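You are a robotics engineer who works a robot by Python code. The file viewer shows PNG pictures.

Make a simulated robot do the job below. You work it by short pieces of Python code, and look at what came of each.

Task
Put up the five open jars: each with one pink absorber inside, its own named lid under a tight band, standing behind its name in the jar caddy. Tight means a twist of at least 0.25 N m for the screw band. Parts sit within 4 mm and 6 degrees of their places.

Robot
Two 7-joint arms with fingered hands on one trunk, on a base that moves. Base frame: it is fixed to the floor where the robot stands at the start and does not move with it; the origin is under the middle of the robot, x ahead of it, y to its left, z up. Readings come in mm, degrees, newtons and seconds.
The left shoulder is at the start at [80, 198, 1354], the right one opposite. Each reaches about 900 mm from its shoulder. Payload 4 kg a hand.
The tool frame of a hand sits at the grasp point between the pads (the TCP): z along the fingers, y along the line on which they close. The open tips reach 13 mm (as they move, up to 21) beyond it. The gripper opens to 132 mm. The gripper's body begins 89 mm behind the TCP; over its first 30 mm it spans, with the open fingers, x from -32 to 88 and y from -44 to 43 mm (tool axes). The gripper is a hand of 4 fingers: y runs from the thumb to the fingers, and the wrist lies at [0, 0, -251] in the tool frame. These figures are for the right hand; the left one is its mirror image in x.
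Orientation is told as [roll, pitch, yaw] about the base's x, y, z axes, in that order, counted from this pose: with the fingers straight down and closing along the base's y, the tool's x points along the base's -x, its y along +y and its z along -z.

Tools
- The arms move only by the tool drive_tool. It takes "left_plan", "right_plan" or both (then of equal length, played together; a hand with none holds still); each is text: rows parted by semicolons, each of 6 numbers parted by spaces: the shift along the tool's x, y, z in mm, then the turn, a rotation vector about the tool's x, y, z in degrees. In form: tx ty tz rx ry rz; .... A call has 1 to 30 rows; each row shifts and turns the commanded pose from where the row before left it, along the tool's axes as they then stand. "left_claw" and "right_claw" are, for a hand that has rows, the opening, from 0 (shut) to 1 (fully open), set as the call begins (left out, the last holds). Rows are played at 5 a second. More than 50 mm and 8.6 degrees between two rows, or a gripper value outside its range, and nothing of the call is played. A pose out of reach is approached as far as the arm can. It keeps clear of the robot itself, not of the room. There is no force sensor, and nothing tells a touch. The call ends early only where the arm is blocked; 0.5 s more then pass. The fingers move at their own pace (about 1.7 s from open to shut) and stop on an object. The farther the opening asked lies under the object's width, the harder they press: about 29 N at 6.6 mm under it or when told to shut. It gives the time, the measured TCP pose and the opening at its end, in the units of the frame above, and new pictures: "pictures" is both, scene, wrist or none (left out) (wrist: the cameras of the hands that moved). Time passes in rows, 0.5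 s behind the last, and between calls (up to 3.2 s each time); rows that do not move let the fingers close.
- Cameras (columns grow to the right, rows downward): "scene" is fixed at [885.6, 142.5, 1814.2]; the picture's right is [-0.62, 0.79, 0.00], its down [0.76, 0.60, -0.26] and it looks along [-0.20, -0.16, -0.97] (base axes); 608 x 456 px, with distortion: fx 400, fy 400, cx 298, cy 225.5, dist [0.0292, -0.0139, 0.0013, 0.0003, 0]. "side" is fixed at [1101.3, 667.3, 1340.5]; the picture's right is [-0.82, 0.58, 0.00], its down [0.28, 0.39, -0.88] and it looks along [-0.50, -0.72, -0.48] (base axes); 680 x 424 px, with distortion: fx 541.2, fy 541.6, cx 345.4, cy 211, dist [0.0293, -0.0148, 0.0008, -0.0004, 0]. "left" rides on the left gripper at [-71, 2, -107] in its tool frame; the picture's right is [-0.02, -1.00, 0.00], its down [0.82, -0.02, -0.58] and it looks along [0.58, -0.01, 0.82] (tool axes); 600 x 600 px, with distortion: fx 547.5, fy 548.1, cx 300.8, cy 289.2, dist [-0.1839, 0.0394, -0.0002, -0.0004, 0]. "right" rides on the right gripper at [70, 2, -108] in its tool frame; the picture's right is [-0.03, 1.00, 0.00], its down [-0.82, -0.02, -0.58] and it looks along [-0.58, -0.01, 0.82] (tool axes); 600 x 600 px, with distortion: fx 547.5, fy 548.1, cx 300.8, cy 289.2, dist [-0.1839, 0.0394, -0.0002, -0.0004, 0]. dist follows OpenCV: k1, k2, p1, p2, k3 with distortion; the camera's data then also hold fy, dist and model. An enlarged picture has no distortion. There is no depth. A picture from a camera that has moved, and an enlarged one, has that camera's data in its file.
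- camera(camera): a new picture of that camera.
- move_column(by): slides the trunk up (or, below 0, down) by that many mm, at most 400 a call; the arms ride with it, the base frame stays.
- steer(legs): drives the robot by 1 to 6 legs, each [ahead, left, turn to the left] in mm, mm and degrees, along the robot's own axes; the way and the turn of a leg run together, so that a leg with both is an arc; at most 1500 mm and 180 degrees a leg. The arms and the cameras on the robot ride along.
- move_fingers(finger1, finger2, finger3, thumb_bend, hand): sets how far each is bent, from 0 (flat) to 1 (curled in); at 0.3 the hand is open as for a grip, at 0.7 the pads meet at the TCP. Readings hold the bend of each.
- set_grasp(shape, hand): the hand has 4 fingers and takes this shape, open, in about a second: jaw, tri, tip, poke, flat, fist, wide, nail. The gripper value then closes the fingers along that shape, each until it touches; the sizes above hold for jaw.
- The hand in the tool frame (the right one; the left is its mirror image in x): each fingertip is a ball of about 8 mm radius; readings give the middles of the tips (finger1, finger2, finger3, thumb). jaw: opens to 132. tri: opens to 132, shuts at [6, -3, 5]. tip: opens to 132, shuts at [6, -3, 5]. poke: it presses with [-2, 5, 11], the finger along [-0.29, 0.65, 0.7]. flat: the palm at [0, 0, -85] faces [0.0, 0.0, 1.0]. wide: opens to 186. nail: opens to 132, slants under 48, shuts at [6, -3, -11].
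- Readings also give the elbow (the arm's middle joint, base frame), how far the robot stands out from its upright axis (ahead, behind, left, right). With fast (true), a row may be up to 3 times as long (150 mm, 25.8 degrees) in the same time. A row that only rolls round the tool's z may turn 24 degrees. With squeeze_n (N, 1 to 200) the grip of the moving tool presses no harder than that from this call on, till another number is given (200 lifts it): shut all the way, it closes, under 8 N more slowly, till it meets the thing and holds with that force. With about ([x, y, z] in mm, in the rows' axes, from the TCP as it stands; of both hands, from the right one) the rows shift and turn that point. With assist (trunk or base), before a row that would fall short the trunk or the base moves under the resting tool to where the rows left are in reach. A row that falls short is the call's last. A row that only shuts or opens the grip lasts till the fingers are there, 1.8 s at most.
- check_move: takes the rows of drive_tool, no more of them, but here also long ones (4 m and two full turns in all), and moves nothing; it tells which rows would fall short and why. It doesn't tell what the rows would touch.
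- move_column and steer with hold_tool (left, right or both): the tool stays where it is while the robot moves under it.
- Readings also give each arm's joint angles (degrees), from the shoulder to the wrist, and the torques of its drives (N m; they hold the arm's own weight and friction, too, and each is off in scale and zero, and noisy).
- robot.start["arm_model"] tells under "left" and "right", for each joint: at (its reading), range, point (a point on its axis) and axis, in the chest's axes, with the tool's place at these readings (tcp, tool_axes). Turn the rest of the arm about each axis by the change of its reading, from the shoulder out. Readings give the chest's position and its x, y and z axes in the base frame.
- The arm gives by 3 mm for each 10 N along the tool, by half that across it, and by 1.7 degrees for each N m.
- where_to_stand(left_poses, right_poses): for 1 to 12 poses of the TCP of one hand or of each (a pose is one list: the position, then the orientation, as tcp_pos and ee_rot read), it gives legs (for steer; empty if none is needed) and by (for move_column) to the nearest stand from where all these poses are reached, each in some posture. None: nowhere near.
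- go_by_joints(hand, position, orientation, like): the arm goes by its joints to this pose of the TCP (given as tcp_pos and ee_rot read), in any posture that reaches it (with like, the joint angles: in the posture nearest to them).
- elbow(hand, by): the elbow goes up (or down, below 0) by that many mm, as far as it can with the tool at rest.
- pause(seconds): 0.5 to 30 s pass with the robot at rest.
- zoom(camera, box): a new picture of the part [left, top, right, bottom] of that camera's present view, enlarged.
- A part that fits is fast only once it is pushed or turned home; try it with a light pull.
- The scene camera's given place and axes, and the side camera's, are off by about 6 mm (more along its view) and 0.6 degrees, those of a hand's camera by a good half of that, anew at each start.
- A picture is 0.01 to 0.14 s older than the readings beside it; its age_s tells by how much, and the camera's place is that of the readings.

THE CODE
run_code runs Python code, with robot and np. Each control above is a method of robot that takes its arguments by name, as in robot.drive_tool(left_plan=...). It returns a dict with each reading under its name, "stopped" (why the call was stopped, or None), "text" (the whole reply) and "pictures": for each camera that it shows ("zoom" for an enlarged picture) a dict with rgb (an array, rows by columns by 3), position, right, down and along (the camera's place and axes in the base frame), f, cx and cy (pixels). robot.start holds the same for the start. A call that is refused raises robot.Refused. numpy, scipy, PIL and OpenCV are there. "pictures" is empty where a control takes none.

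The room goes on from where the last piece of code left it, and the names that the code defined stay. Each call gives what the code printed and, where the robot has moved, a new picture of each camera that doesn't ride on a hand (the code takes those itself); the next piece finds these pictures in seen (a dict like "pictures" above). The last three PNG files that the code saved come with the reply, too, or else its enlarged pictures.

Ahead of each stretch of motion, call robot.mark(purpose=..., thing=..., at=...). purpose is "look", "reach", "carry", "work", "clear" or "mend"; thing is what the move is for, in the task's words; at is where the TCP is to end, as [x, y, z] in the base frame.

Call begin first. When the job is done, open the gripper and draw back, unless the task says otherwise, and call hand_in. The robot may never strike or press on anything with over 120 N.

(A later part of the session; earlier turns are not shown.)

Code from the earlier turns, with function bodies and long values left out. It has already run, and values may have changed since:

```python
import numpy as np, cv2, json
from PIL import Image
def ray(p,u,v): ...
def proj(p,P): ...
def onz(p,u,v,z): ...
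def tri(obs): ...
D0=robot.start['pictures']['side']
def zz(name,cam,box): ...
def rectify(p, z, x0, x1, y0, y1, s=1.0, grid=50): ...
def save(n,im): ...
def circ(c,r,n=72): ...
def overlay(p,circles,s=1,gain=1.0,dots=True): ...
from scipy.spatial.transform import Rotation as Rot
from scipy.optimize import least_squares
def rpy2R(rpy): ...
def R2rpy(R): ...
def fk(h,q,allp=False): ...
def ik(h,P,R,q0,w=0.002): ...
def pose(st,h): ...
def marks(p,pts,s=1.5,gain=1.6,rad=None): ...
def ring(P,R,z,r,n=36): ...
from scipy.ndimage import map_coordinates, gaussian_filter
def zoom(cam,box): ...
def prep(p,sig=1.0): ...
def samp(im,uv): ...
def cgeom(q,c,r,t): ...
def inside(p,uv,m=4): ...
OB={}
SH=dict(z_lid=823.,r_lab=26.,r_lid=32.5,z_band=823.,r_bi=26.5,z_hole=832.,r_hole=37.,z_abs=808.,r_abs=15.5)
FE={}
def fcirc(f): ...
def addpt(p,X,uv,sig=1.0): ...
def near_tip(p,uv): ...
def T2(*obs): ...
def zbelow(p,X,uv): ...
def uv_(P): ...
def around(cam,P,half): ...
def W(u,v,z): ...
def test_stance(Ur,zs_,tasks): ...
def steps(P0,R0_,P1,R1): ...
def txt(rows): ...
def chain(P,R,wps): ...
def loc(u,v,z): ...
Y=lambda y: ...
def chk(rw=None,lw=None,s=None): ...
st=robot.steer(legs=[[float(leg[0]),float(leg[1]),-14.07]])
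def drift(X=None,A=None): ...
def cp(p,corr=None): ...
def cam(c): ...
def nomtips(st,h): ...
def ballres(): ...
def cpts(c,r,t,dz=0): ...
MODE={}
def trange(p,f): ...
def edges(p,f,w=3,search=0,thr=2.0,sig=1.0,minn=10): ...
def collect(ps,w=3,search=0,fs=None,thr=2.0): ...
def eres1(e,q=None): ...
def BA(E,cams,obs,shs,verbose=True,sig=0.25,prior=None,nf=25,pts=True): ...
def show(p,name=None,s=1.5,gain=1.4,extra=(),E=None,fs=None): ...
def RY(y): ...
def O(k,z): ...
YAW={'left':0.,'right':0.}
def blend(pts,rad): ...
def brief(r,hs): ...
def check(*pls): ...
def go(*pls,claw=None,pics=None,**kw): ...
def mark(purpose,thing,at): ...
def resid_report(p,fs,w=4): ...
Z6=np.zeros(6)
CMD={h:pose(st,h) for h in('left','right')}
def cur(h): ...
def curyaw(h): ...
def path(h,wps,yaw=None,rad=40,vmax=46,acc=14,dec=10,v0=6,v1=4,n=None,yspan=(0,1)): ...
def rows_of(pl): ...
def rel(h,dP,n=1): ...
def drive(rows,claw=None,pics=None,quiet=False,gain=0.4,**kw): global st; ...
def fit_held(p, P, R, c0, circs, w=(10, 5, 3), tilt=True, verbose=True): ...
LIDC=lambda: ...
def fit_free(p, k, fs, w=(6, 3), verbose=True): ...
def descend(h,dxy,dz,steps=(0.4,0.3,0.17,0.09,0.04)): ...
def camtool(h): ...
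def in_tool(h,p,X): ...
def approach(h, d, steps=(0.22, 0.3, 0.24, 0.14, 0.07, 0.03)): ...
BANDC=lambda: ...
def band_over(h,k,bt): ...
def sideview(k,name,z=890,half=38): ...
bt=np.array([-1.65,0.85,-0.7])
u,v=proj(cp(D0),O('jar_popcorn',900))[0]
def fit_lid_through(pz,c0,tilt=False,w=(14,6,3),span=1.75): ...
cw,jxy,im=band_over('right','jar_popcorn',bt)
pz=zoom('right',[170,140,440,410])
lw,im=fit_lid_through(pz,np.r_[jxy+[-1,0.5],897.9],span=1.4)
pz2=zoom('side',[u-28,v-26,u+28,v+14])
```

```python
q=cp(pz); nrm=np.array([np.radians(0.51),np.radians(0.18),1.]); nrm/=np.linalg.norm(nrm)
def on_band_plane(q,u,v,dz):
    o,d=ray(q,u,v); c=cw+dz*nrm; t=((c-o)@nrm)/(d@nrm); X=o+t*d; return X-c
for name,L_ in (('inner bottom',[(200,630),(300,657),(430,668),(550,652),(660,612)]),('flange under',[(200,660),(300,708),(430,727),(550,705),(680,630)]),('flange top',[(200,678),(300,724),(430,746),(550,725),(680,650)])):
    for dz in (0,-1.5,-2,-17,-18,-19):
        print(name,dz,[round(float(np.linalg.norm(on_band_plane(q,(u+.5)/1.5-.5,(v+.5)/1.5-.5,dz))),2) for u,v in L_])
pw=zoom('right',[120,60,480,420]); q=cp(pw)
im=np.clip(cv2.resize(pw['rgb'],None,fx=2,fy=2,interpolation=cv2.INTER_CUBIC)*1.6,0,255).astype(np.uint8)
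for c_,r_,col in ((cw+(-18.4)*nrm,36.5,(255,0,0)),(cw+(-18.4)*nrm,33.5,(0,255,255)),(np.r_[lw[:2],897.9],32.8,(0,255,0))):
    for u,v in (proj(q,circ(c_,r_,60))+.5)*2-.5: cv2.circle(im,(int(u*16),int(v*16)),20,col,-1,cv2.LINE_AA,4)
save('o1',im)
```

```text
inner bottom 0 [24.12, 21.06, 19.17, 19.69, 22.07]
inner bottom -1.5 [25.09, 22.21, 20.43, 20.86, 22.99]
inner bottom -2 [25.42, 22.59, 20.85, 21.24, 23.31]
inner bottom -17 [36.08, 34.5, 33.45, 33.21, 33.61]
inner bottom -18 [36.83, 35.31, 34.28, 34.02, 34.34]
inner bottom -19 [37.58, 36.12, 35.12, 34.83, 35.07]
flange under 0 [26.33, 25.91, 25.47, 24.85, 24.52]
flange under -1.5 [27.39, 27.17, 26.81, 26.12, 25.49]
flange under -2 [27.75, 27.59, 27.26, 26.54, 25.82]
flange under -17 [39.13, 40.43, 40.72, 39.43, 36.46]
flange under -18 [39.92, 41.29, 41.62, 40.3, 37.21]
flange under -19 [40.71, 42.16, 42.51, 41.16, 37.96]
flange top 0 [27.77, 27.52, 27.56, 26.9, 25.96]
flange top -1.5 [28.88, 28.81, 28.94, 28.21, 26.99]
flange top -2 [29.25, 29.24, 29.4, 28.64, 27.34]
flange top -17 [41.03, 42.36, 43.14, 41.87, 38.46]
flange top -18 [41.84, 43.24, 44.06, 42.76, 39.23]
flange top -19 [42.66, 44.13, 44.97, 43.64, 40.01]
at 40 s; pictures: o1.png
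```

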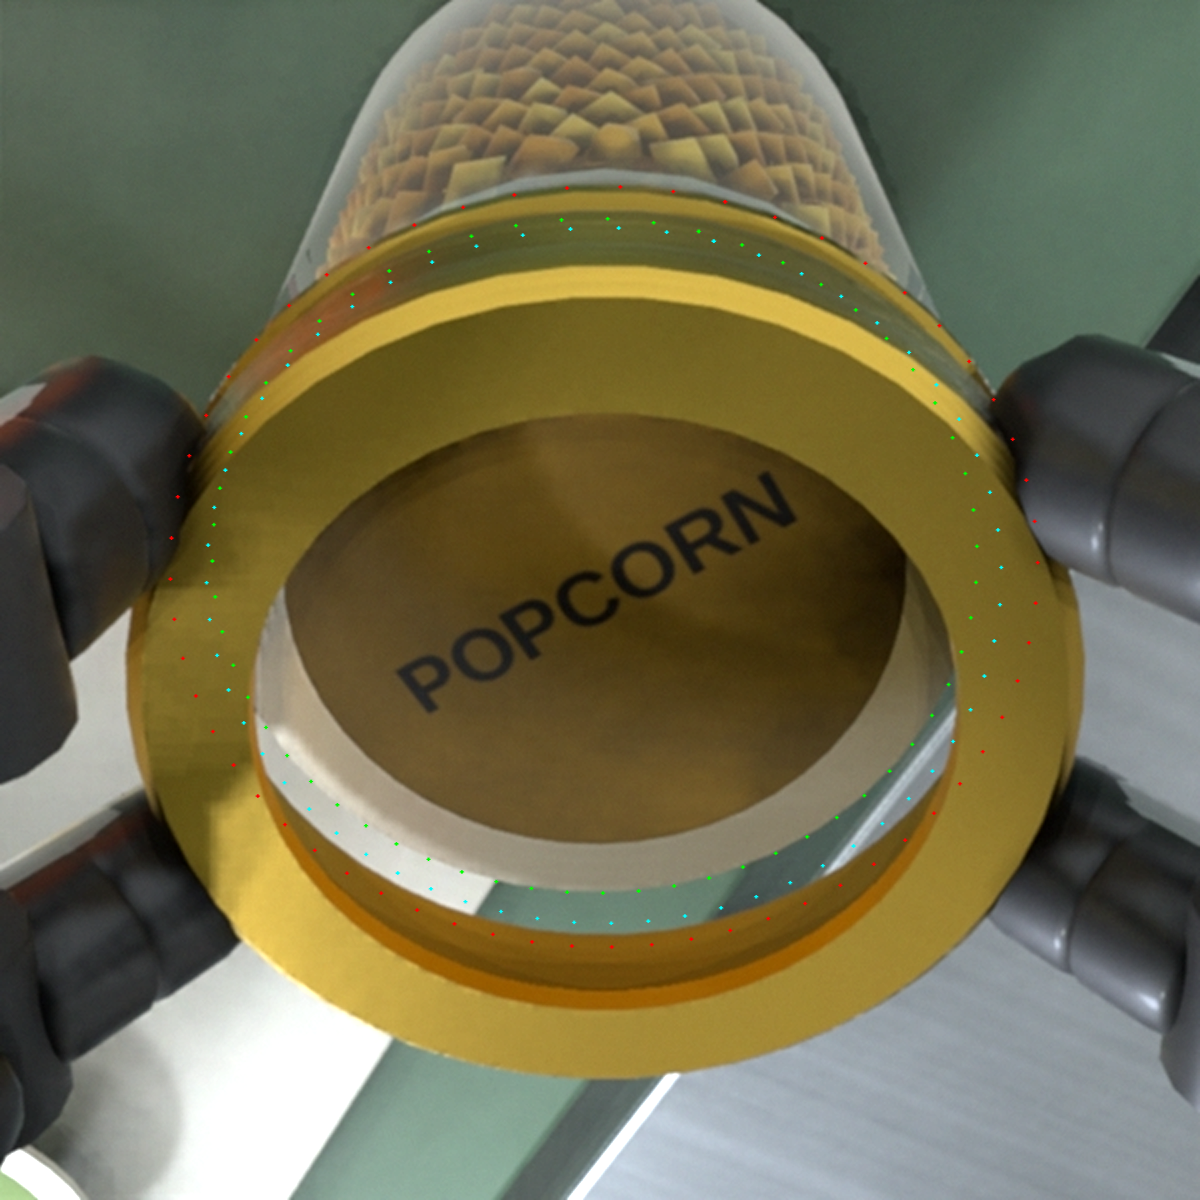

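```python
mark('carry','screw band onto the popcorn jar',O('jar_popcorn',903))
rows=rel('right',[-0.1,0.8,-0.8])+rel('right',[0,0,-1.2])+rel('right',[0,0,-6.5],3)
drive({'right':rows},pics='wrist',gain=0)
cw,jxy,im=band_over('right','jar_popcorn',bt); save('o1',im)
pz=zoom('right',[170,140,440,410]); lw,im=fit_lid_through(pz,np.r_[jxy+[-0.6,0.6],897.9],span=1.4,tilt=True); save('o2',im); print('lid-jar',lw[:2]-jxy,'lid-band',lw[:2]-cw[:2])
```

```text
right meas-cmd [0.6  0.33 0.62] [-0.02  0.06  0.08]
right uvz [883.8 -69.7 911. ] rpy [   0.     -0.1  -149.78] w 56.9 q [4.5, 19.6, 55.4, 17.8, 142.7, 113.4, -161.7] 
   tq [-1.18, 15.7, 18.19, 3.51, -0.04, 0.1, 0.18] tips [[18.5, 35.3, 5.3], [-18.3, 37.9, 5.5], [-18.9, -37.2, 3.6], [19.7, -35.0, 4.1]]
clock 41.2 stopped None chest z 1350.6
held: centre in tool [-3.08  1.25  0.35] tilt in tool (deg) [0.41 0.03] world [ 835.98 -289.64  910.66] world tilt [0.5  0.11] med px 0.22 n 96
jar_popcorn seen at [ 836.99 -290.64] shift [ 0.41 -2.13] [('jar_popcorn:side', 28, 0.22), ('jar_popcorn:near', 24, 0.13)]
band - jar [-1.01  0.99] band top z 910.6581581078228 in tool [-1.66  0.86 -0.86]
lid [ 836.38 -289.92  898.02] tilt [0.12 0.12] med px 0.06
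lid-jar [-0.6   0.72] lid-band [ 0.4  -0.27]
at 41 s; pictures: scene, side, o1.png, o2.png
```

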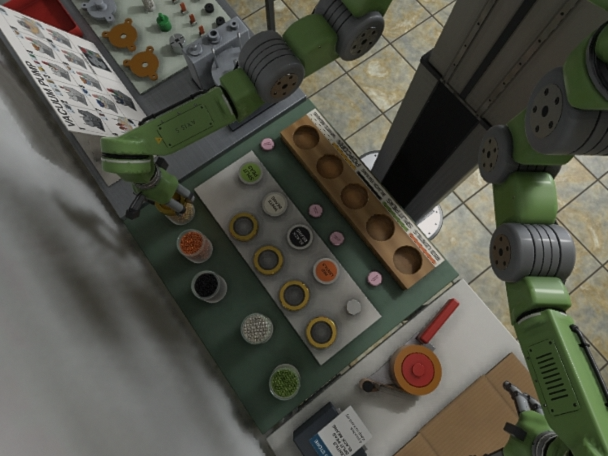

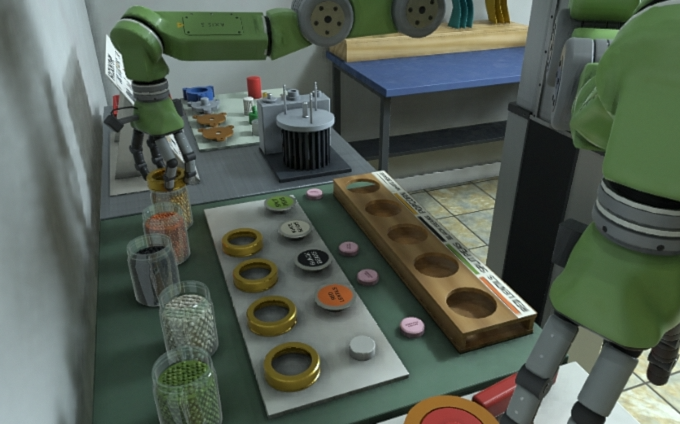

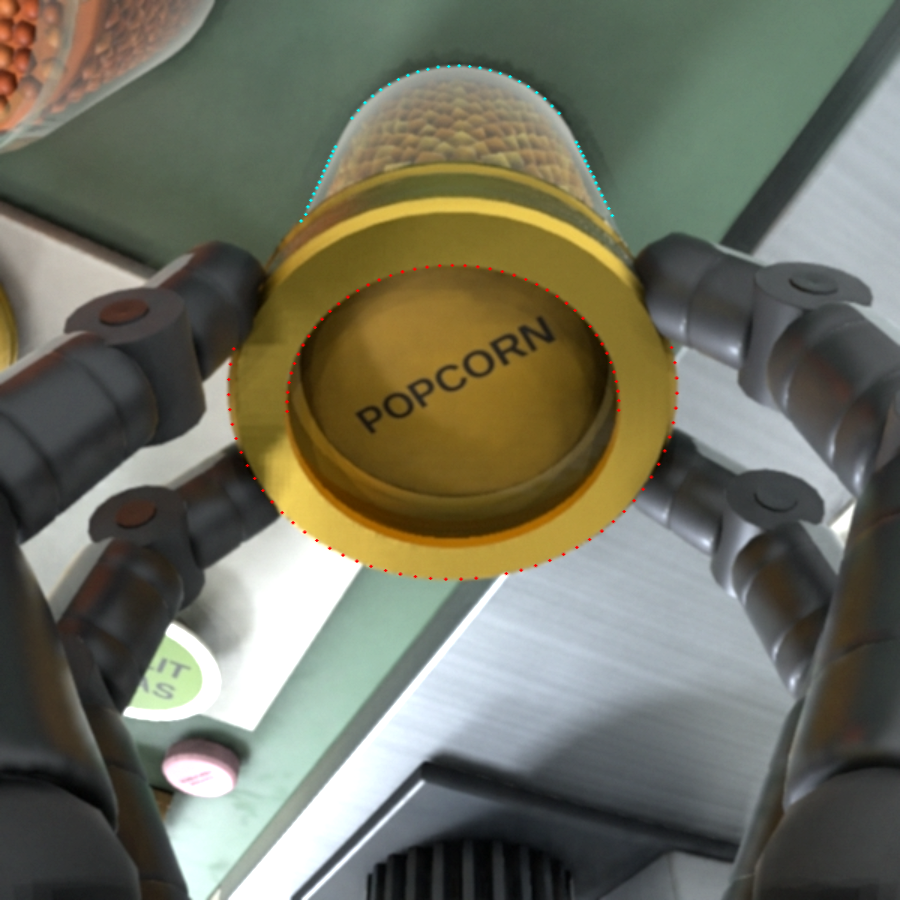

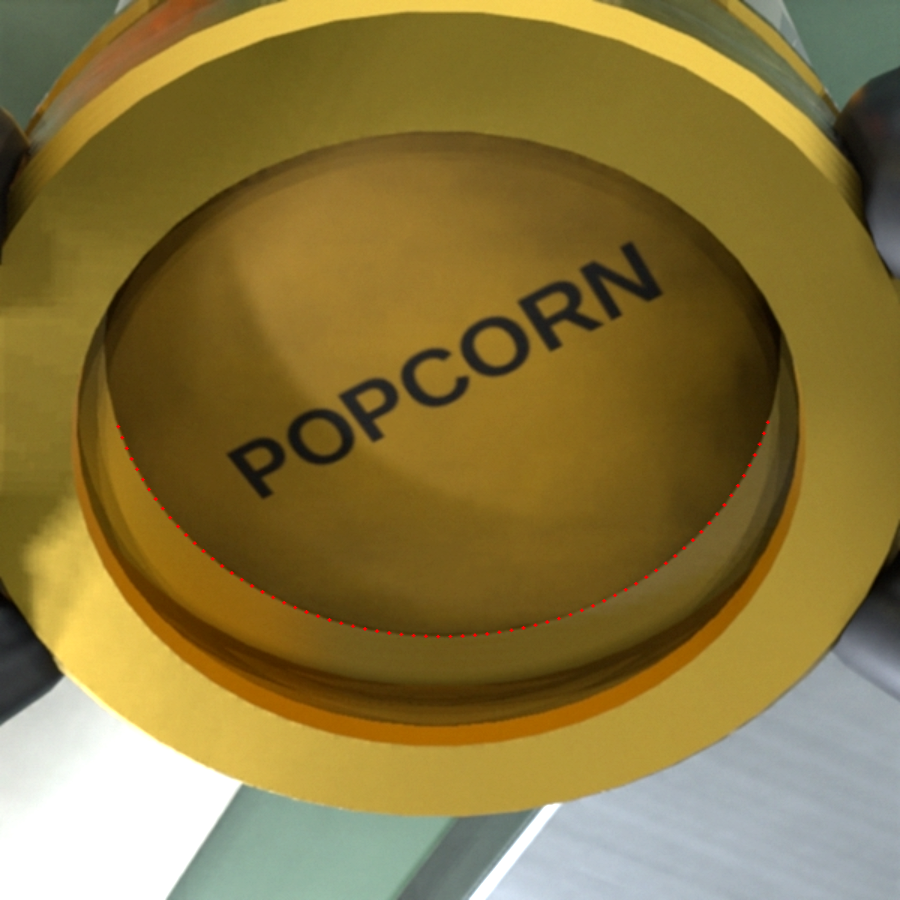

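```python
TQ0=np.array(st['right_joint torques'])
def look_band(k,h='right'):
    global cw,jxy,lw
    cw,jxy,im=band_over(h,k,bt); save('o1',im)
    pz=zoom(h,[170,140,440,410]); lw,im=fit_lid_through(pz,np.r_[jxy,897.9],span=1.4,tilt=True); save('o2',im); print('lid-jar',lw[:2]-jxy,'lid-band',lw[:2]-cw[:2])
drive({'right':rel('right',[0.5,-0.45,-3])+rel('right',[0,0,-6],3)},pics='wrist',gain=0)
look_band('jar_popcorn'); sideview('jar_popcorn','o3');
```

```text
right meas-cmd [ 0.8  -0.12  2.82] [-0.13 -0.29  0.08]
right uvz [884.7 -70.4 904.2] rpy [   0.2     0.2  -149.78] w 56.9 q [4.5, 20.6, 53.5, 17.8, 143.4, 112.0, -161.0] 
   tq [-1.85, 13.6, 14.7, 1.97, 0.06, -0.15, 0.21] tips [[18.5, 35.3, 5.3], [-18.3, 37.9, 5.5], [-18.9, -37.2, 3.6], [19.7, -35.0, 4.1]]
clock 42.3 stopped None chest z 1350.2
held: centre in tool [-1.12  0.47 -1.39] tilt in tool (deg) [0.48 0.27] world [ 838.35 -289.25  905.59] world tilt [0.29 0.01] med px 0.25 n 97
jar_popcorn seen at [ 838.12 -289.18] shift [ 1.54 -0.68] [('jar_popcorn:side', 28, 0.2), ('jar_popcorn:near', 24, 0.08)]
band - jar [ 0.23 -0.07] band top z 905.5872971815751 in tool [-1.74  0.78 -1.16]
lid [ 838.64 -289.02  898.23] tilt [0.68 0.55] med px 0.06
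lid-jar [0.51 0.16] lid-band [0.29 0.23]
at 42 s; pictures: scene, side, o1.png, o2.png, o3.png
```

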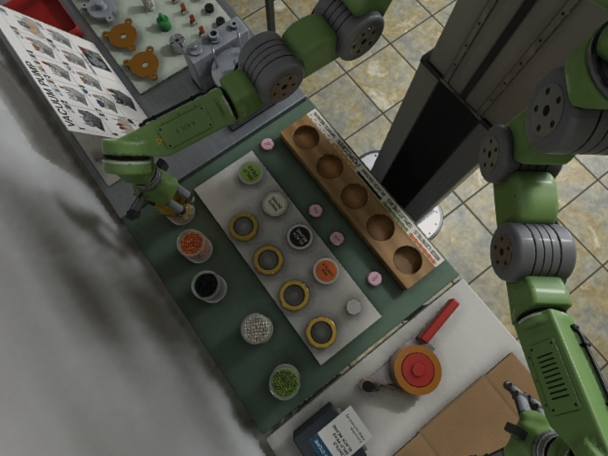

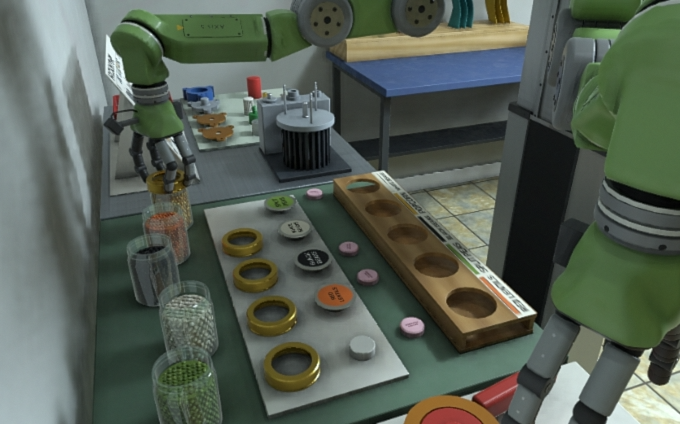

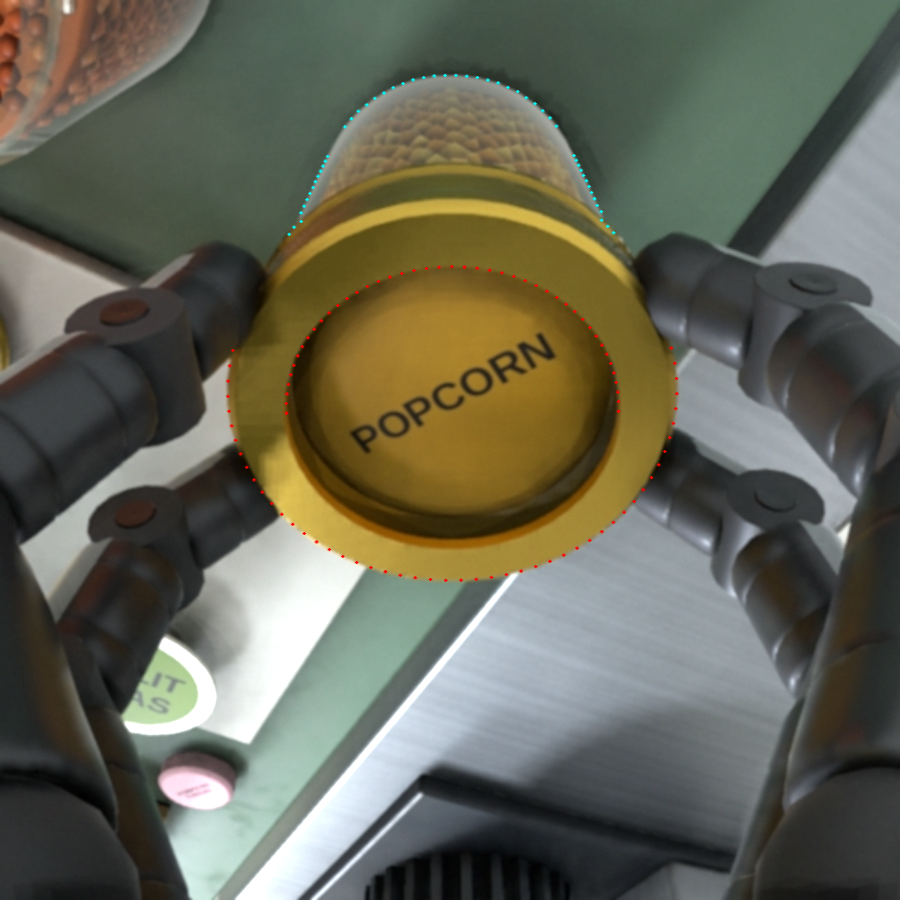

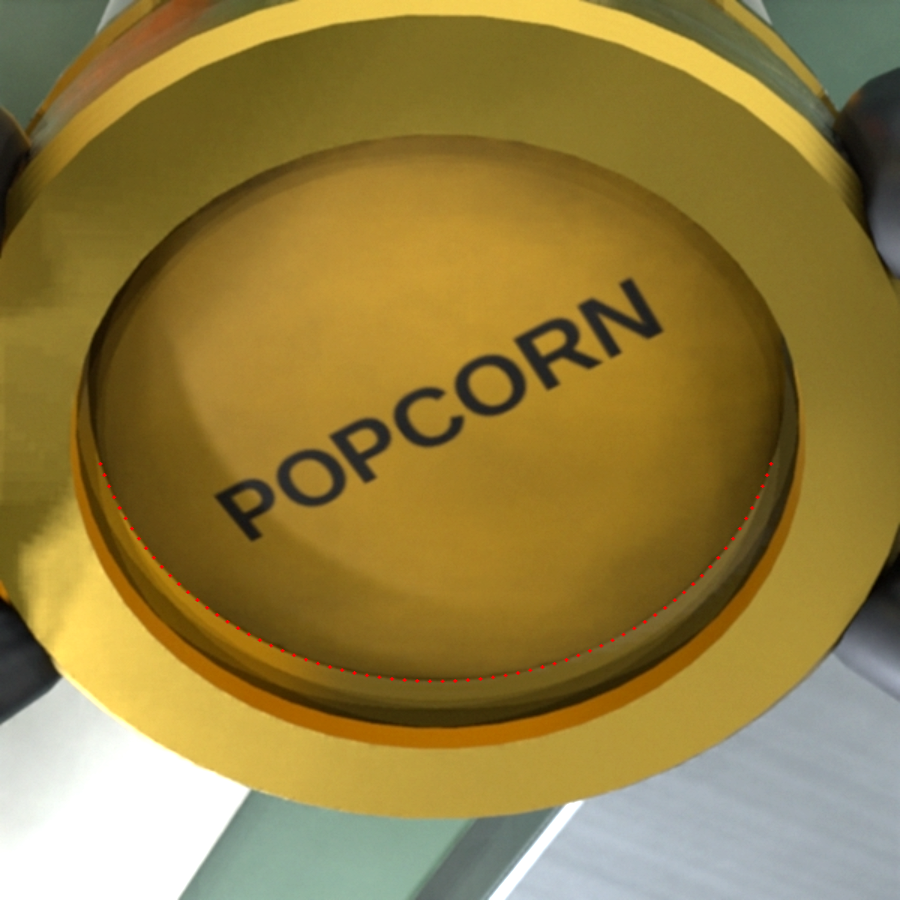

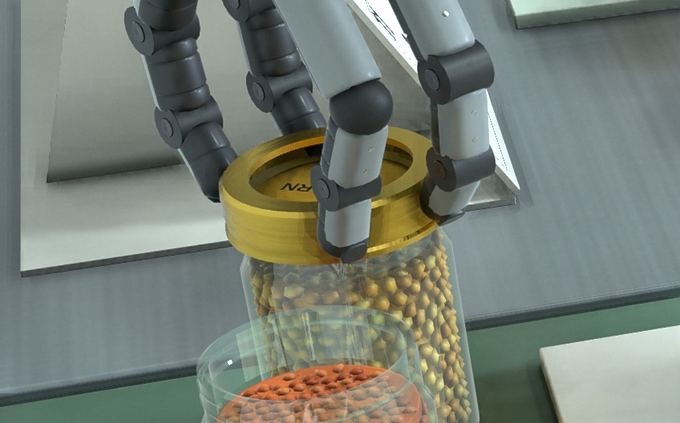

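```python
def screw_rows(c,angs,dz):
    rows=[]; tot=float(np.sum(np.abs(angs)))
    for a_ in angs:
        Rz=Rot.from_rotvec([0,0,np.radians(a_)]).as_matrix(); c3=np.r_[c[:2],0]; t=c3-Rz@c3
        rows.append(np.r_[t[:2],dz*abs(a_)/tot,0,0,a_])
    return rows
def label_polar(p,c):
    q=cp(p); rr=np.linspace(5,19,29); tt=np.radians(np.arange(0,360,0.5)); Rr,Tt=np.meshgrid(rr,tt)
    X=np.stack([c[0]+Rr*np.cos(Tt),c[1]+Rr*np.sin(Tt),np.full(Rr.shape,c[2])],-1)
    uv=proj(q,X.reshape(-1,3)).reshape(Rr.shape+(2,)); g=np.log(samp(prep(p,0.7),uv).mean(-1)+5)
    return g-gaussian_filter(g,(14,5),mode=('wrap','nearest'))
def rot_between(g0,g1):
    cc=np.fft.irfft((np.fft.rfft(g1,axis=0)*np.conj(np.fft.rfft(g0,axis=0))).sum(1)); i=cc.argmax()
    return ((i*0.5+180)%360)-180, round(float(cc[i]/np.sqrt((g0**2).sum()*(g1**2).sum())),2)
def jar_patch(k):
    p=sideview(k,None,z=850,half=45); return p
G0=label_polar(st['pictures']['right'],np.r_[cw[:2],lw[2]]); JP0=jar_patch('jar_popcorn')
bt=np.array([-1.7,0.8,-1.1])
mark('work','screw band on the popcorn jar',O('jar_popcorn',900))
try:
    drive({'right':screw_rows(bt,[8,14,16,16,16,12,8],3.0)},pics='wrist',gain=0); FAST=True
except robot.Refused as ex:
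    print('refused',ex); FAST=False
    drive({'right':screw_rows(bt,[6]+[8.4]*10,3.0)},pics='wrist',gain=0)
YAW['right']-=90
look_band('jar_popcorn')
print('lid turned',rot_between(G0,label_polar(st['pictures']['right'],np.r_[cw[:2],lw[2]])))
JP1=jar_patch('jar_popcorn'); save('o3',np.clip(np.hstack([JP0['rgb'][:,170:510],JP1['rgb'][:,170:510]])*1.5,0,255).astype(np.uint8))
```

```text
right meas-cmd [1.89 0.93 4.82] [-0.31 -0.02  0.28]
right uvz [885.97 -71.73 903.2 ] rpy [  0.1    0.3  120.42] w 56.9 q [4.6, 22.2, 43.0, 31.2, 139.7, 118.6, -74.8] 
   tq [-1.13, 11.98, 12.71, 1.79, -0.04, 0.09, 0.25] tips [[18.5, 35.3, 5.3], [-17.8, 37.8, 4.7], [-18.9, -37.2, 3.6], [19.7, -35.0, 4.1]]
clock 44.1 stopped None chest z 1350.1
held: centre in tool [-0.64  0.49 -2.19] tilt in tool (deg) [0.27 0.35] world [ 839.55 -289.61  905.39] world tilt [-0.24 -0.04] med px 0.29 n 94
jar_popcorn seen at [ 839.48 -289.56] shift [ 2.9  -1.05] [('jar_popcorn:side', 27, 0.1), ('jar_popcorn:near', 24, 0.07)]
band - jar [ 0.07 -0.05] band top z 905.3881474941035 in tool [-1.61  0.75 -1.61]
lid [ 841.92 -293.76  903.46] tilt [ 4.19 -1.2 ] med px 0.22
lid-jar [ 2.44 -4.2 ] lid-band [ 2.37 -4.15]
lid turned (np.float64(-13.5), 0.09)
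at 44 s; pictures: scene, side, o1.png, o2.png, o3.png
```

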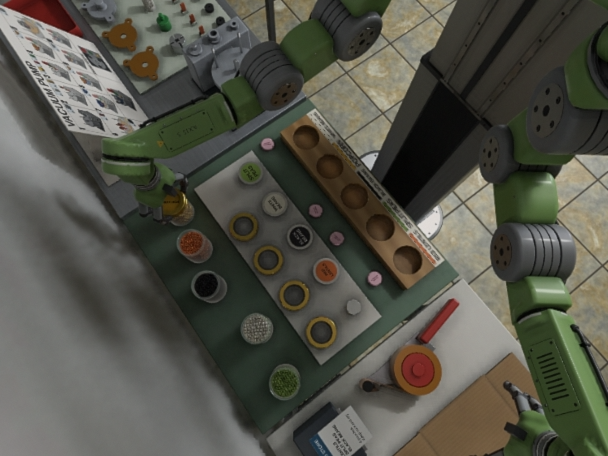

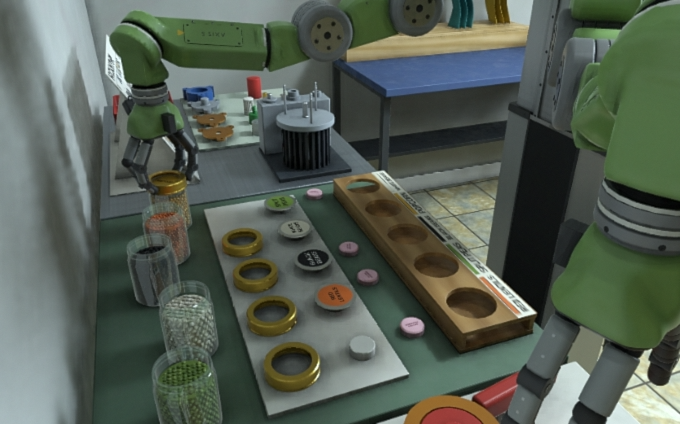

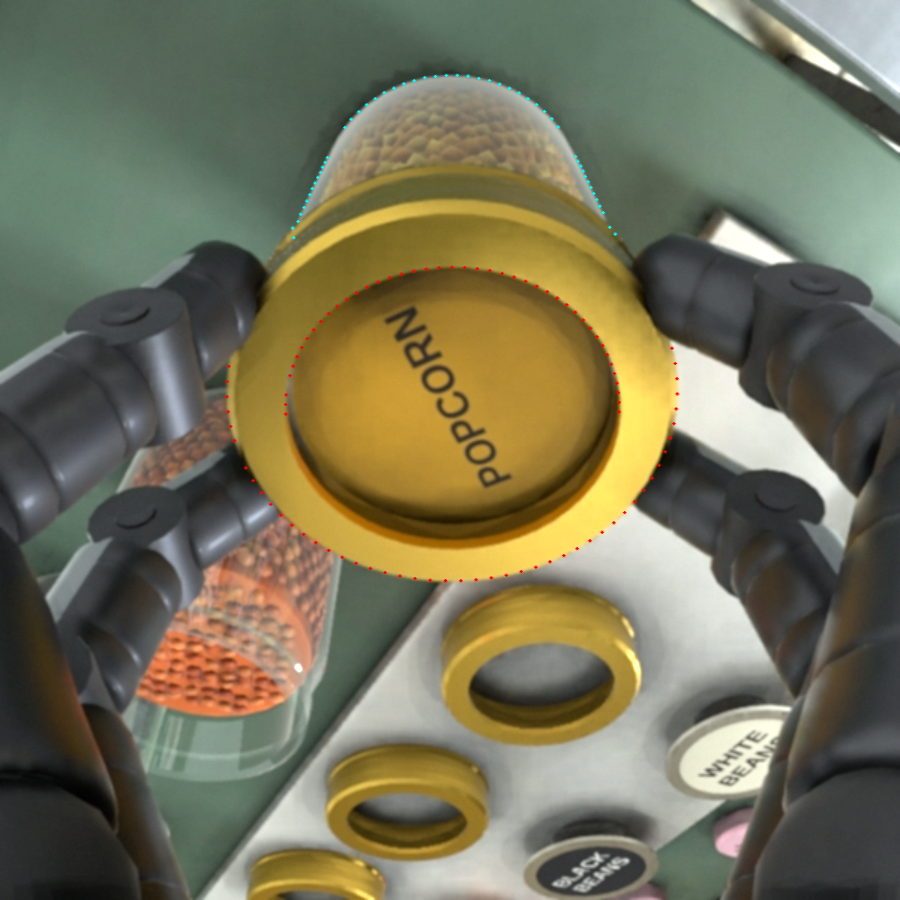

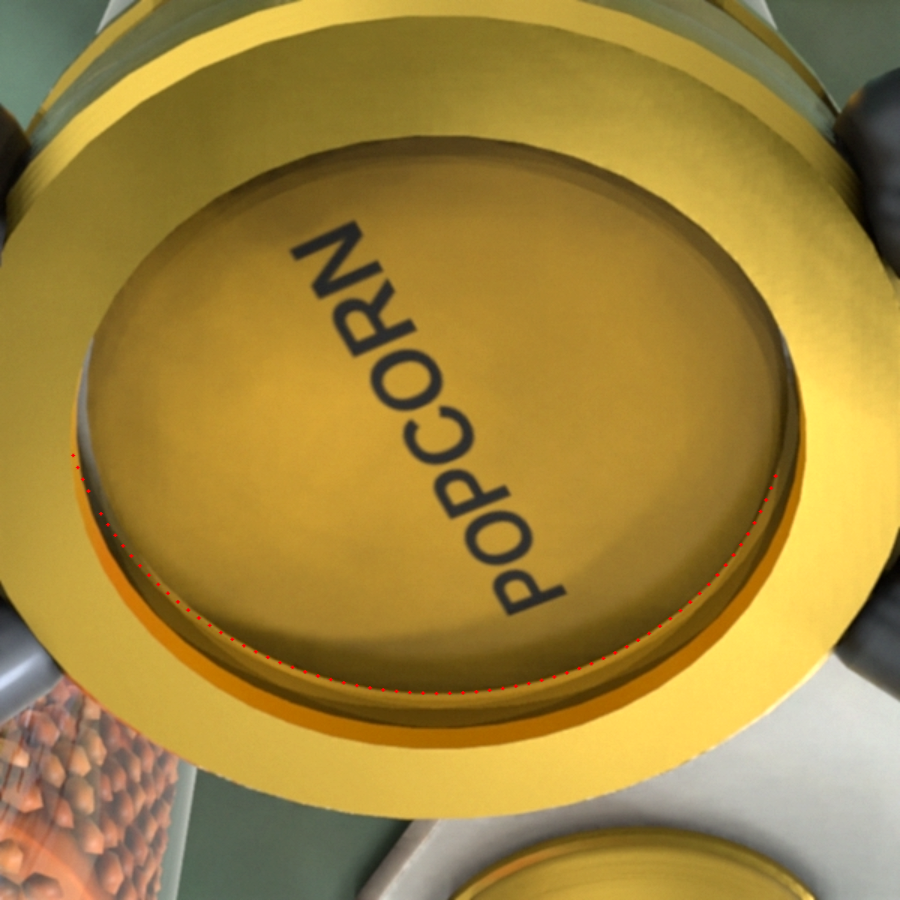

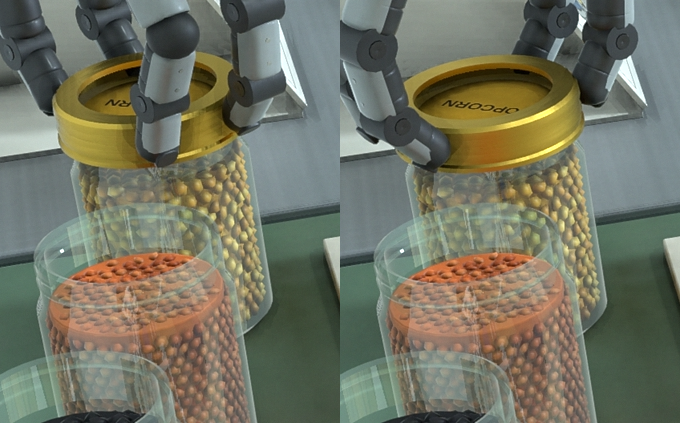

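```python
def gap_and_turn(p,cw,G,gaps=np.arange(0,9.01,0.25)):
    best=max(((rot_between(G,label_polar(p,np.r_[cw[:2],cw[2]-g])),g) for g in gaps),key=lambda x:x[0][1])
    print('band top over lid %.2f mm, lid turned %.1f deg (corr %.2f)'%(best[1],best[0][0],best[0][1])); return best
gap_and_turn(st['pictures']['right'],cw,G0)
def screw(h,k,angs,dz,G,pic=True):
    global cw,jxy
    drive({h:screw_rows(bt,angs,dz)},pics='wrist',gain=0); YAW[h]-=float(np.sum(angs))
    cw,jxy,im=band_over(h,k,bt)
    if pic: save('o1',im)
    return gap_and_turn(st['pictures'][h],cw,G)
screw('right','jar_popcorn',[10,18,20,20,20,20,20,14,8],1.8,G0)
JP1=jar_patch('jar_popcorn'); save('o3',np.clip(np.hstack([JP0['rgb'][:,170:510],JP1['rgb'][:,170:510]])*1.5,0,255).astype(np.uint8))
```

```text
band top over lid 6.25 mm, lid turned -5.0 deg (corr 0.89)
right meas-cmd [ 2.9  -0.5   5.12] [-0.06 -0.39  0.18]
right uvz [883.89 -71.64 901.7 ] rpy [  0.2   -0.3  -29.68] w 56.9 q [4.8, 25.8, 26.3, 49.5, 135.6, 126.1, 70.7] 
   tq [0.0, 11.66, 11.97, 1.85, -0.38, 0.08, 0.28] tips [[17.1, 35.0, 4.1], [-18.3, 36.8, 4.7], [-18.9, -37.2, 3.6], [19.7, -35.0, 4.1]]
clock 46.2 stopped None chest z 1353.9
held: centre in tool [-0.05  0.27 -1.02] tilt in tool (deg) [-0.42 -0.2 ] world [ 838.42 -289.34  902.72] world tilt [-0.19 -0.37] med px 0.21 n 96
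jar_popcorn seen at [ 838.37 -289.21] shift [ 1.79 -0.7 ] [('jar_popcorn:side', 27, 0.25), ('jar_popcorn:near', 24, 0.13)]
band - jar [ 0.05 -0.14] band top z 902.723171916082 in tool [-1.57  0.79 -1.68]
band top over lid 5.25 mm, lid turned -8.0 deg (corr 0.96)
at 46 s; pictures: scene, side, o1.png, o3.png
```

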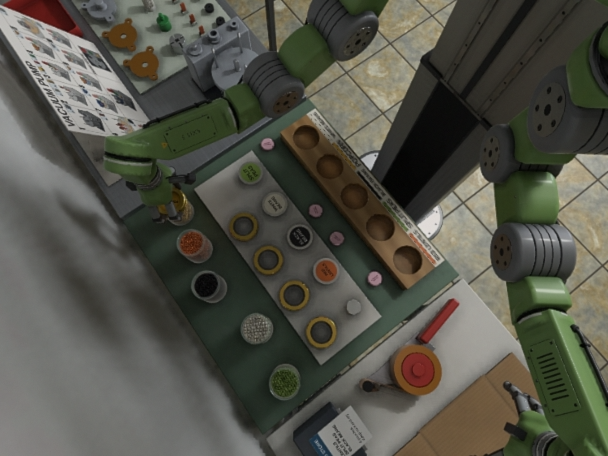

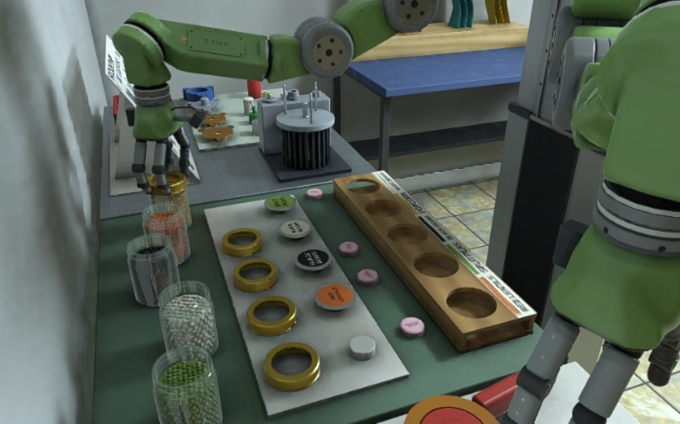

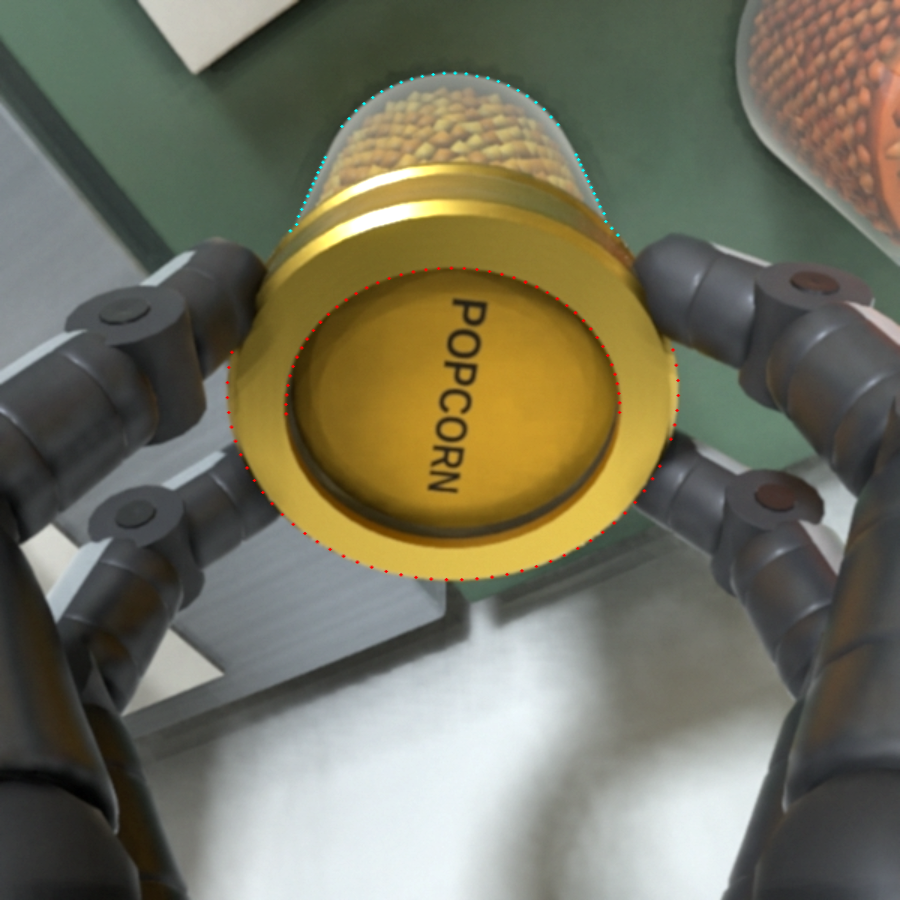

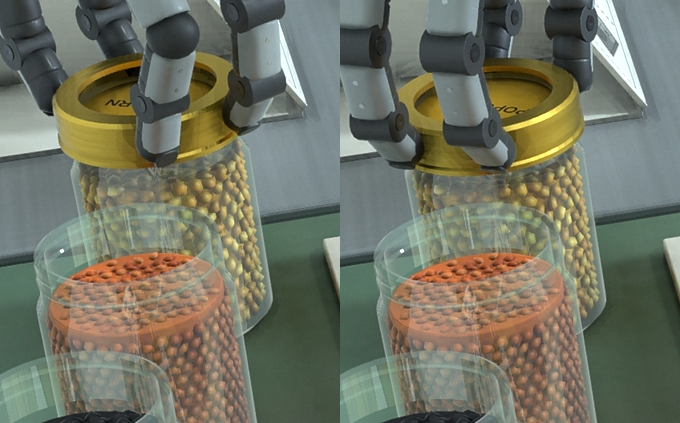

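```python
rows=screw_rows(bt,[8,14,14,14,14,14,12,6],3.0)
print(robot.check_move(right_plan=txt(rows))['text'].split('\n')[0])
screw('right','jar_popcorn',[8,14,14,14,14,14,12,6],3.0,G0)
JP1=jar_patch('jar_popcorn'); save('o3',np.clip(np.hstack([JP0['rgb'][:,170:510],JP1['rgb'][:,170:510]])*1.5,0,255).astype(np.uint8))
```

```text
every row is in reach
right meas-cmd [ 2.53 -0.89  6.72] [-0.28 -0.15  0.08]
right uvz [885.84 -70.42 900.3 ] rpy [   0.3    -0.1  -125.78] w 56.9 q [4.6, 30.9, 14.9, 57.2, 133.7, 128.9, 165.2] 
   tq [-1.97, 11.28, 10.07, 1.61, 0.17, 0.32, 0.26] tips [[17.1, 35.0, 4.1], [-17.9, 37.3, 4.6], [-18.9, -37.2, 3.6], [19.7, -35.0, 4.1]]
clock 48.3 stopped None chest z 1354.9
held: centre in tool [-2.27  1.28 -1.41] tilt in tool (deg) [-0.16  0.23] world [ 839.47 -291.23  901.72] world tilt [-0.09  0.02] med px 0.24 n 96
jar_popcorn seen at [ 836.85 -287.89] shift [0.27 0.61] [('jar_popcorn:side', 20, 0.32), ('jar_popcorn:near', 13, 0.78)]
band - jar [ 2.62 -3.34] band top z 901.7210642463374 in tool [-1.73  0.75 -1.49]
band top over lid 3.25 mm, lid turned -10.0 deg (corr 0.79)
at 48 s; pictures: scene, side, o1.png, o3.png
```

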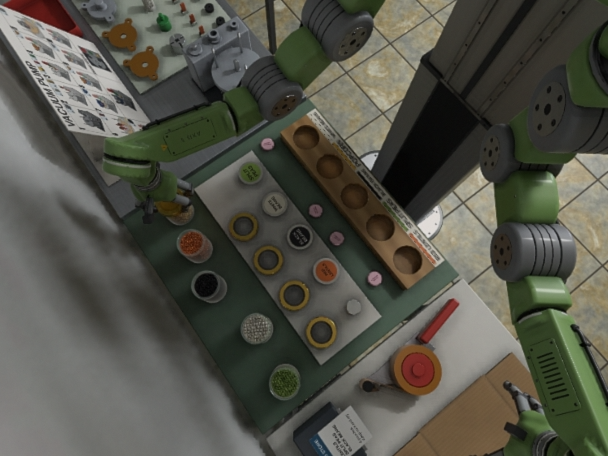

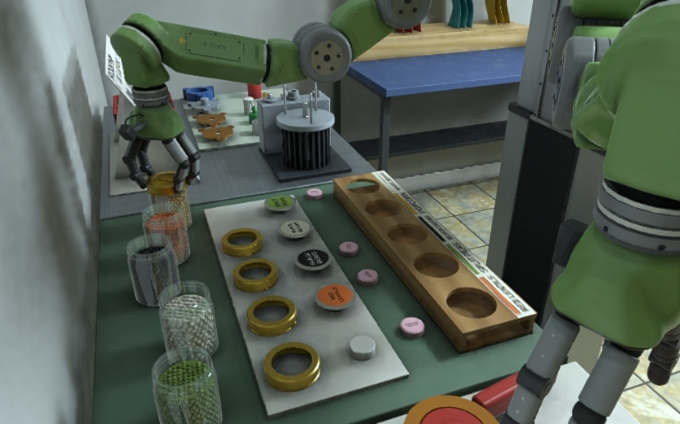

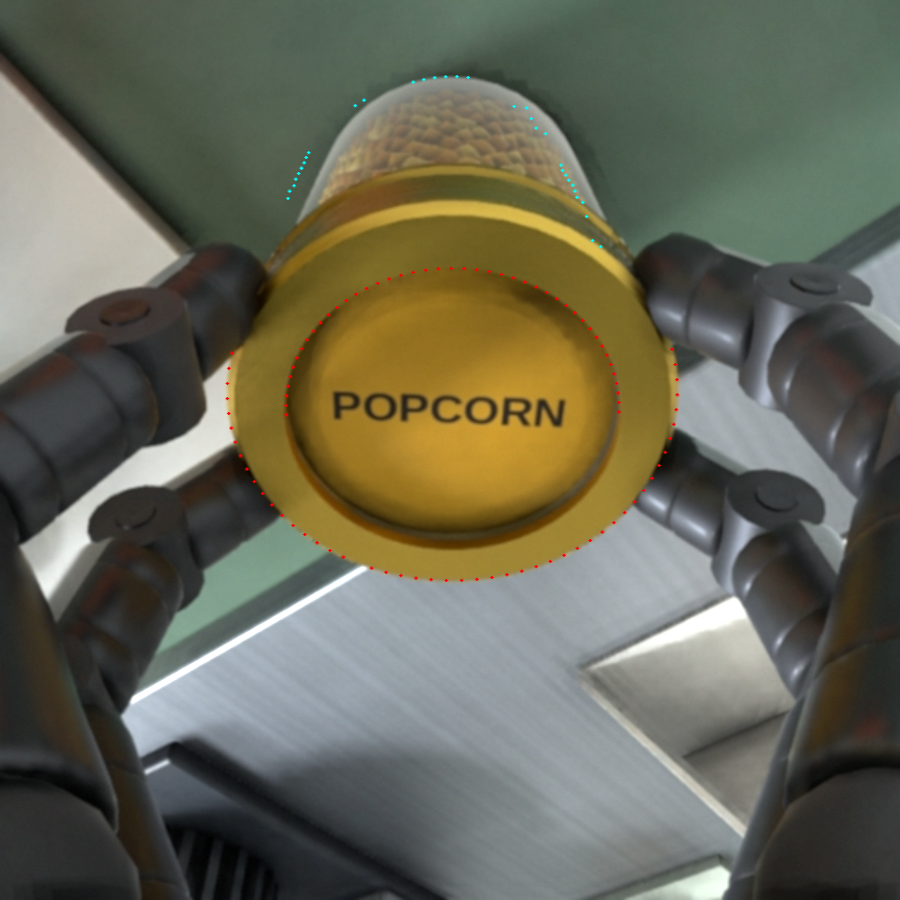

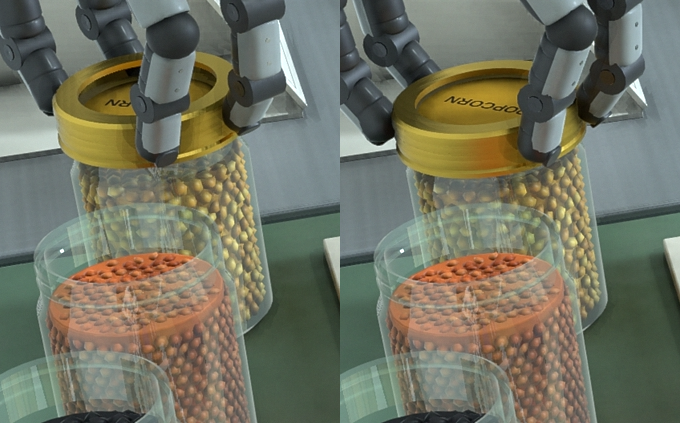

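```python
OB['jar_popcorn']=np.array([839.3,-290.3])
def windback(h,k,ang,zt,width=78):
    # open, unload and roll back about the band's axis
    P,R=CMD[h]; y0=curyaw(h); n=int(np.ceil(abs(ang)/22))+2
    w_=np.ones(n); w_[0]=0; w_[1]=0.55; w_[-1]=0.5; f=np.cumsum(w_)/w_.sum()
    assert np.diff(np.r_[0,f]).max()*abs(ang)<=24
    rows=[]; Rc=R; Pc=P.copy(); prev=0
    for i in range(n):
        a_=-(f[i]-prev)*ang; prev=f[i]; Rn=Rc@Rot.from_rotvec([0,0,np.radians(a_)]).as_matrix()
        Pn=O(k,zt)-Rn@np.array([0,0.6,0]); rows.append(np.r_[Rc.T@(Pn-Pc),0,0,a_]); Rc,Pc=Rn,Pn
    drive({h:rows},claw={h:width},pics='wrist',gain=0.4); YAW[h]+=ang
def see_band(h,z):
    p=st['pictures'][h]; P,R=pose(st,h); camtool(h)
    ct,nt,c_,im=fit_held(p,P,R,np.r_[OB[CURJAR],z],BANDC(),w=(14,8,5,3),tilt=False); save('o1',im)
    b_=in_tool(h,p,c_); print('band in tool',b_); return b_,c_
CURJAR='jar_popcorn'
mark('work','screw band on the popcorn jar',O('jar_popcorn',899.5))
windback('right','jar_popcorn',280,899.3)
b_,cw=see_band('right',901.7); gap_and_turn(st['pictures']['right'],cw,G0)
```

```text
right meas-cmd [ 0.51 -0.36  0.7 ] [-0.13 -0.05  0.28]
right uvz [886.   -71.82 900.  ] rpy [  0.1    0.1  154.42] w 79.6 q [4.6, 21.9, 43.0, 30.4, 140.7, 117.1, -108.1] 
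   tq [-0.9, 16.13, 17.15, 2.75, 0.03, 0.04, 0.2] tips [[18.1, 48.2, 5.1], [-17.1, 47.1, 5.3], [-17.3, -46.6, 4.5], [19.2, -47.6, 5.9]]
clock 51.8 stopped None chest z 1354.2
held: centre in tool [-0.33  2.59 -3.07] tilt in tool (deg) [0.1 0.1] world [ 838.28 -291.96  903.07] world tilt [-0.  0.] med px 0.28 n 91
band in tool [-0.26  3.23 -1.55]
band top over lid 2.50 mm, lid turned -0.5 deg (corr 0.95)
at 52 s; pictures: scene, side, o1.png
```

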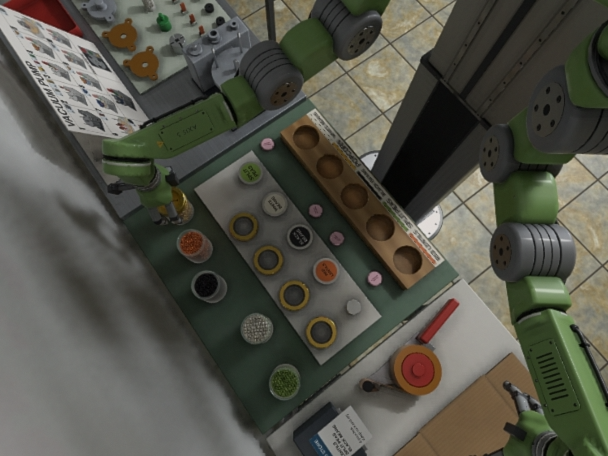

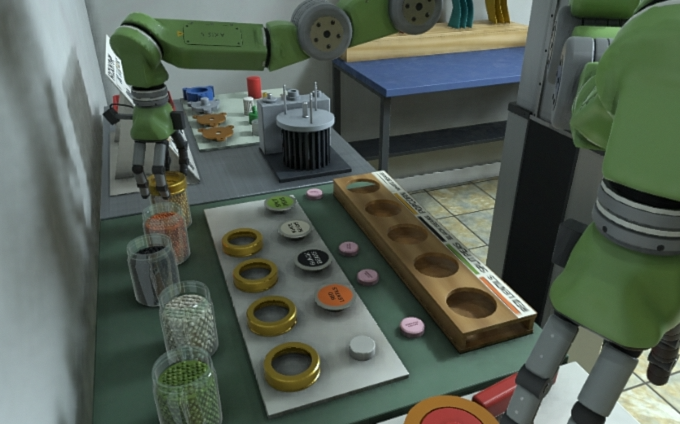

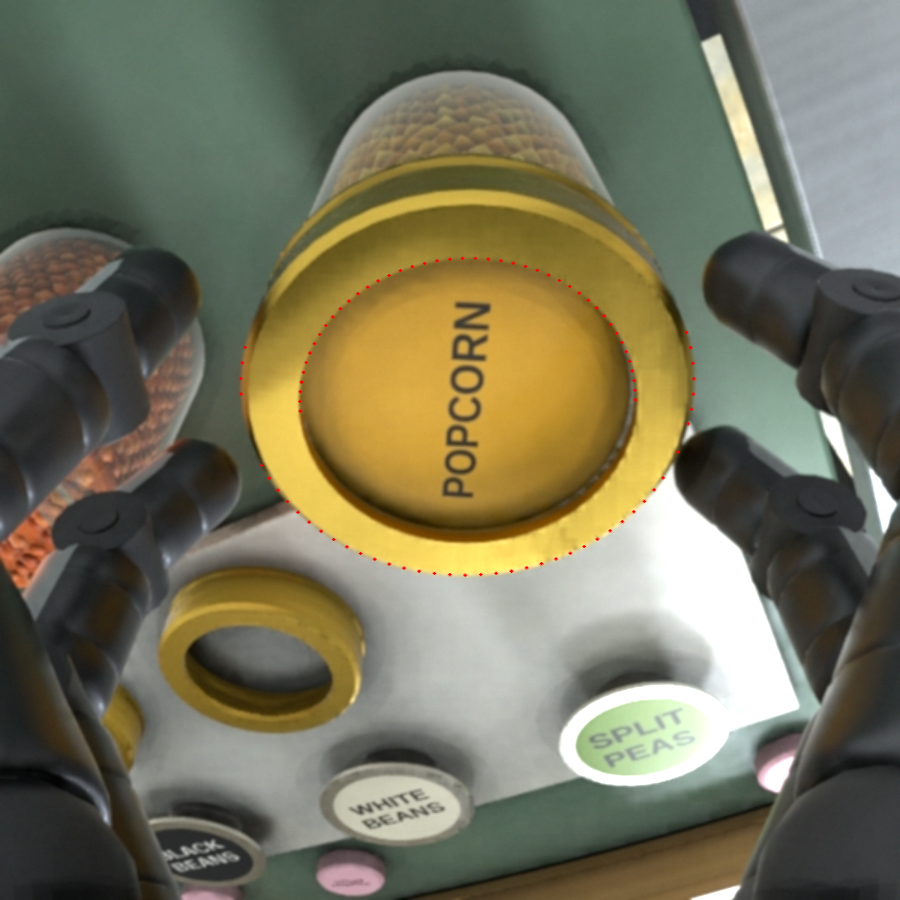

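```python
JP2=jar_patch('jar_popcorn'); save('o3',np.clip(np.hstack([JP0['rgb'][:,170:510],JP1['rgb'][:,170:510],JP2['rgb'][:,170:510]])*1.5,0,255).astype(np.uint8))
def regrip(h,b_):
    d=b_-np.array([0,0.75,-1.0])
    drive({h:[np.r_[d[0]*.85,d[1]*.85,d[2],0,0,0]]},gain=0.3,quiet=True) if np.linalg.norm(d[:2])>1.5 else None
    drive({h:[Z6]*2},claw={h:0},pics='wrist',gain=0.0)
    return see_band(h,902)
b_,cw=regrip('right',b_); bt=b_.copy(); OB['jar_popcorn']=cw[:2].copy()
gap_and_turn(st['pictures']['right'],cw,G0)
drive({'right':rel('right',[0,0,-6],2)+screw_rows(bt,[8,14,14,14,10],1.5)},pics='wrist',gain=0); YAW['right']-=60
b_,cw=see_band('right',902); gap_and_turn(st['pictures']['right'],cw,G0)
```

```text
right meas-cmd [ 1.27 -0.12 -0.56] [-0.09  0.14 -0.12]
right uvz [885.72 -73.55 899.5 ] rpy [  0.2    0.   154.12] w 57.5 q [4.8, 21.4, 43.4, 30.7, 140.5, 117.4, -108.1] 
   tq [-1.36, 16.96, 19.95, 4.46, 0.01, 0.17, 0.25] tips [[18.0, 36.6, 6.0], [-18.5, 37.3, 4.6], [-18.2, -37.3, 4.6], [19.1, -36.0, 4.7]]
clock 54.4 stopped None chest z 1354.2
held: centre in tool [ 0.2   1.48 -1.94] tilt in tool (deg) [-0.   0.2] world [ 838.7  -293.05  901.45] world tilt [-0.  0.] med px 0.37 n 96
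band in tool [-0.03  0.71 -2.  ]
band top over lid 2.75 mm, lid turned -0.5 deg (corr 0.96)
right meas-cmd [0.96 1.06 6.14] [-0.23  0.06 -0.02]
right uvz [885.5  -73.09 898.7 ] rpy [ 0.    0.3  94.22] w 57.2 q [4.8, 24.0, 35.4, 38.1, 138.7, 120.3, -49.9] 
   tq [-0.8, 13.05, 12.71, 2.16, -0.12, -0.03, 0.21] tips [[18.4, 37.0, 5.1], [-18.5, 37.3, 4.6], [-18.2, -37.3, 4.6], [19.1, -36.0, 4.7]]
clock 56.3 stopped None chest z 1354.6
held: centre in tool [ 0.71  0.31 -3.79] tilt in tool (deg) [ 0.3 -0. ] world [ 838.97 -291.93  902.5 ] world tilt [0. 0.] med px 0.31 n 92
band in tool [ 0.25  0.96 -2.97]
band top over lid 2.25 mm, lid turned -1.5 deg (corr 0.72)
at 56 s; pictures: scene, side, o3.png, o1.png
```

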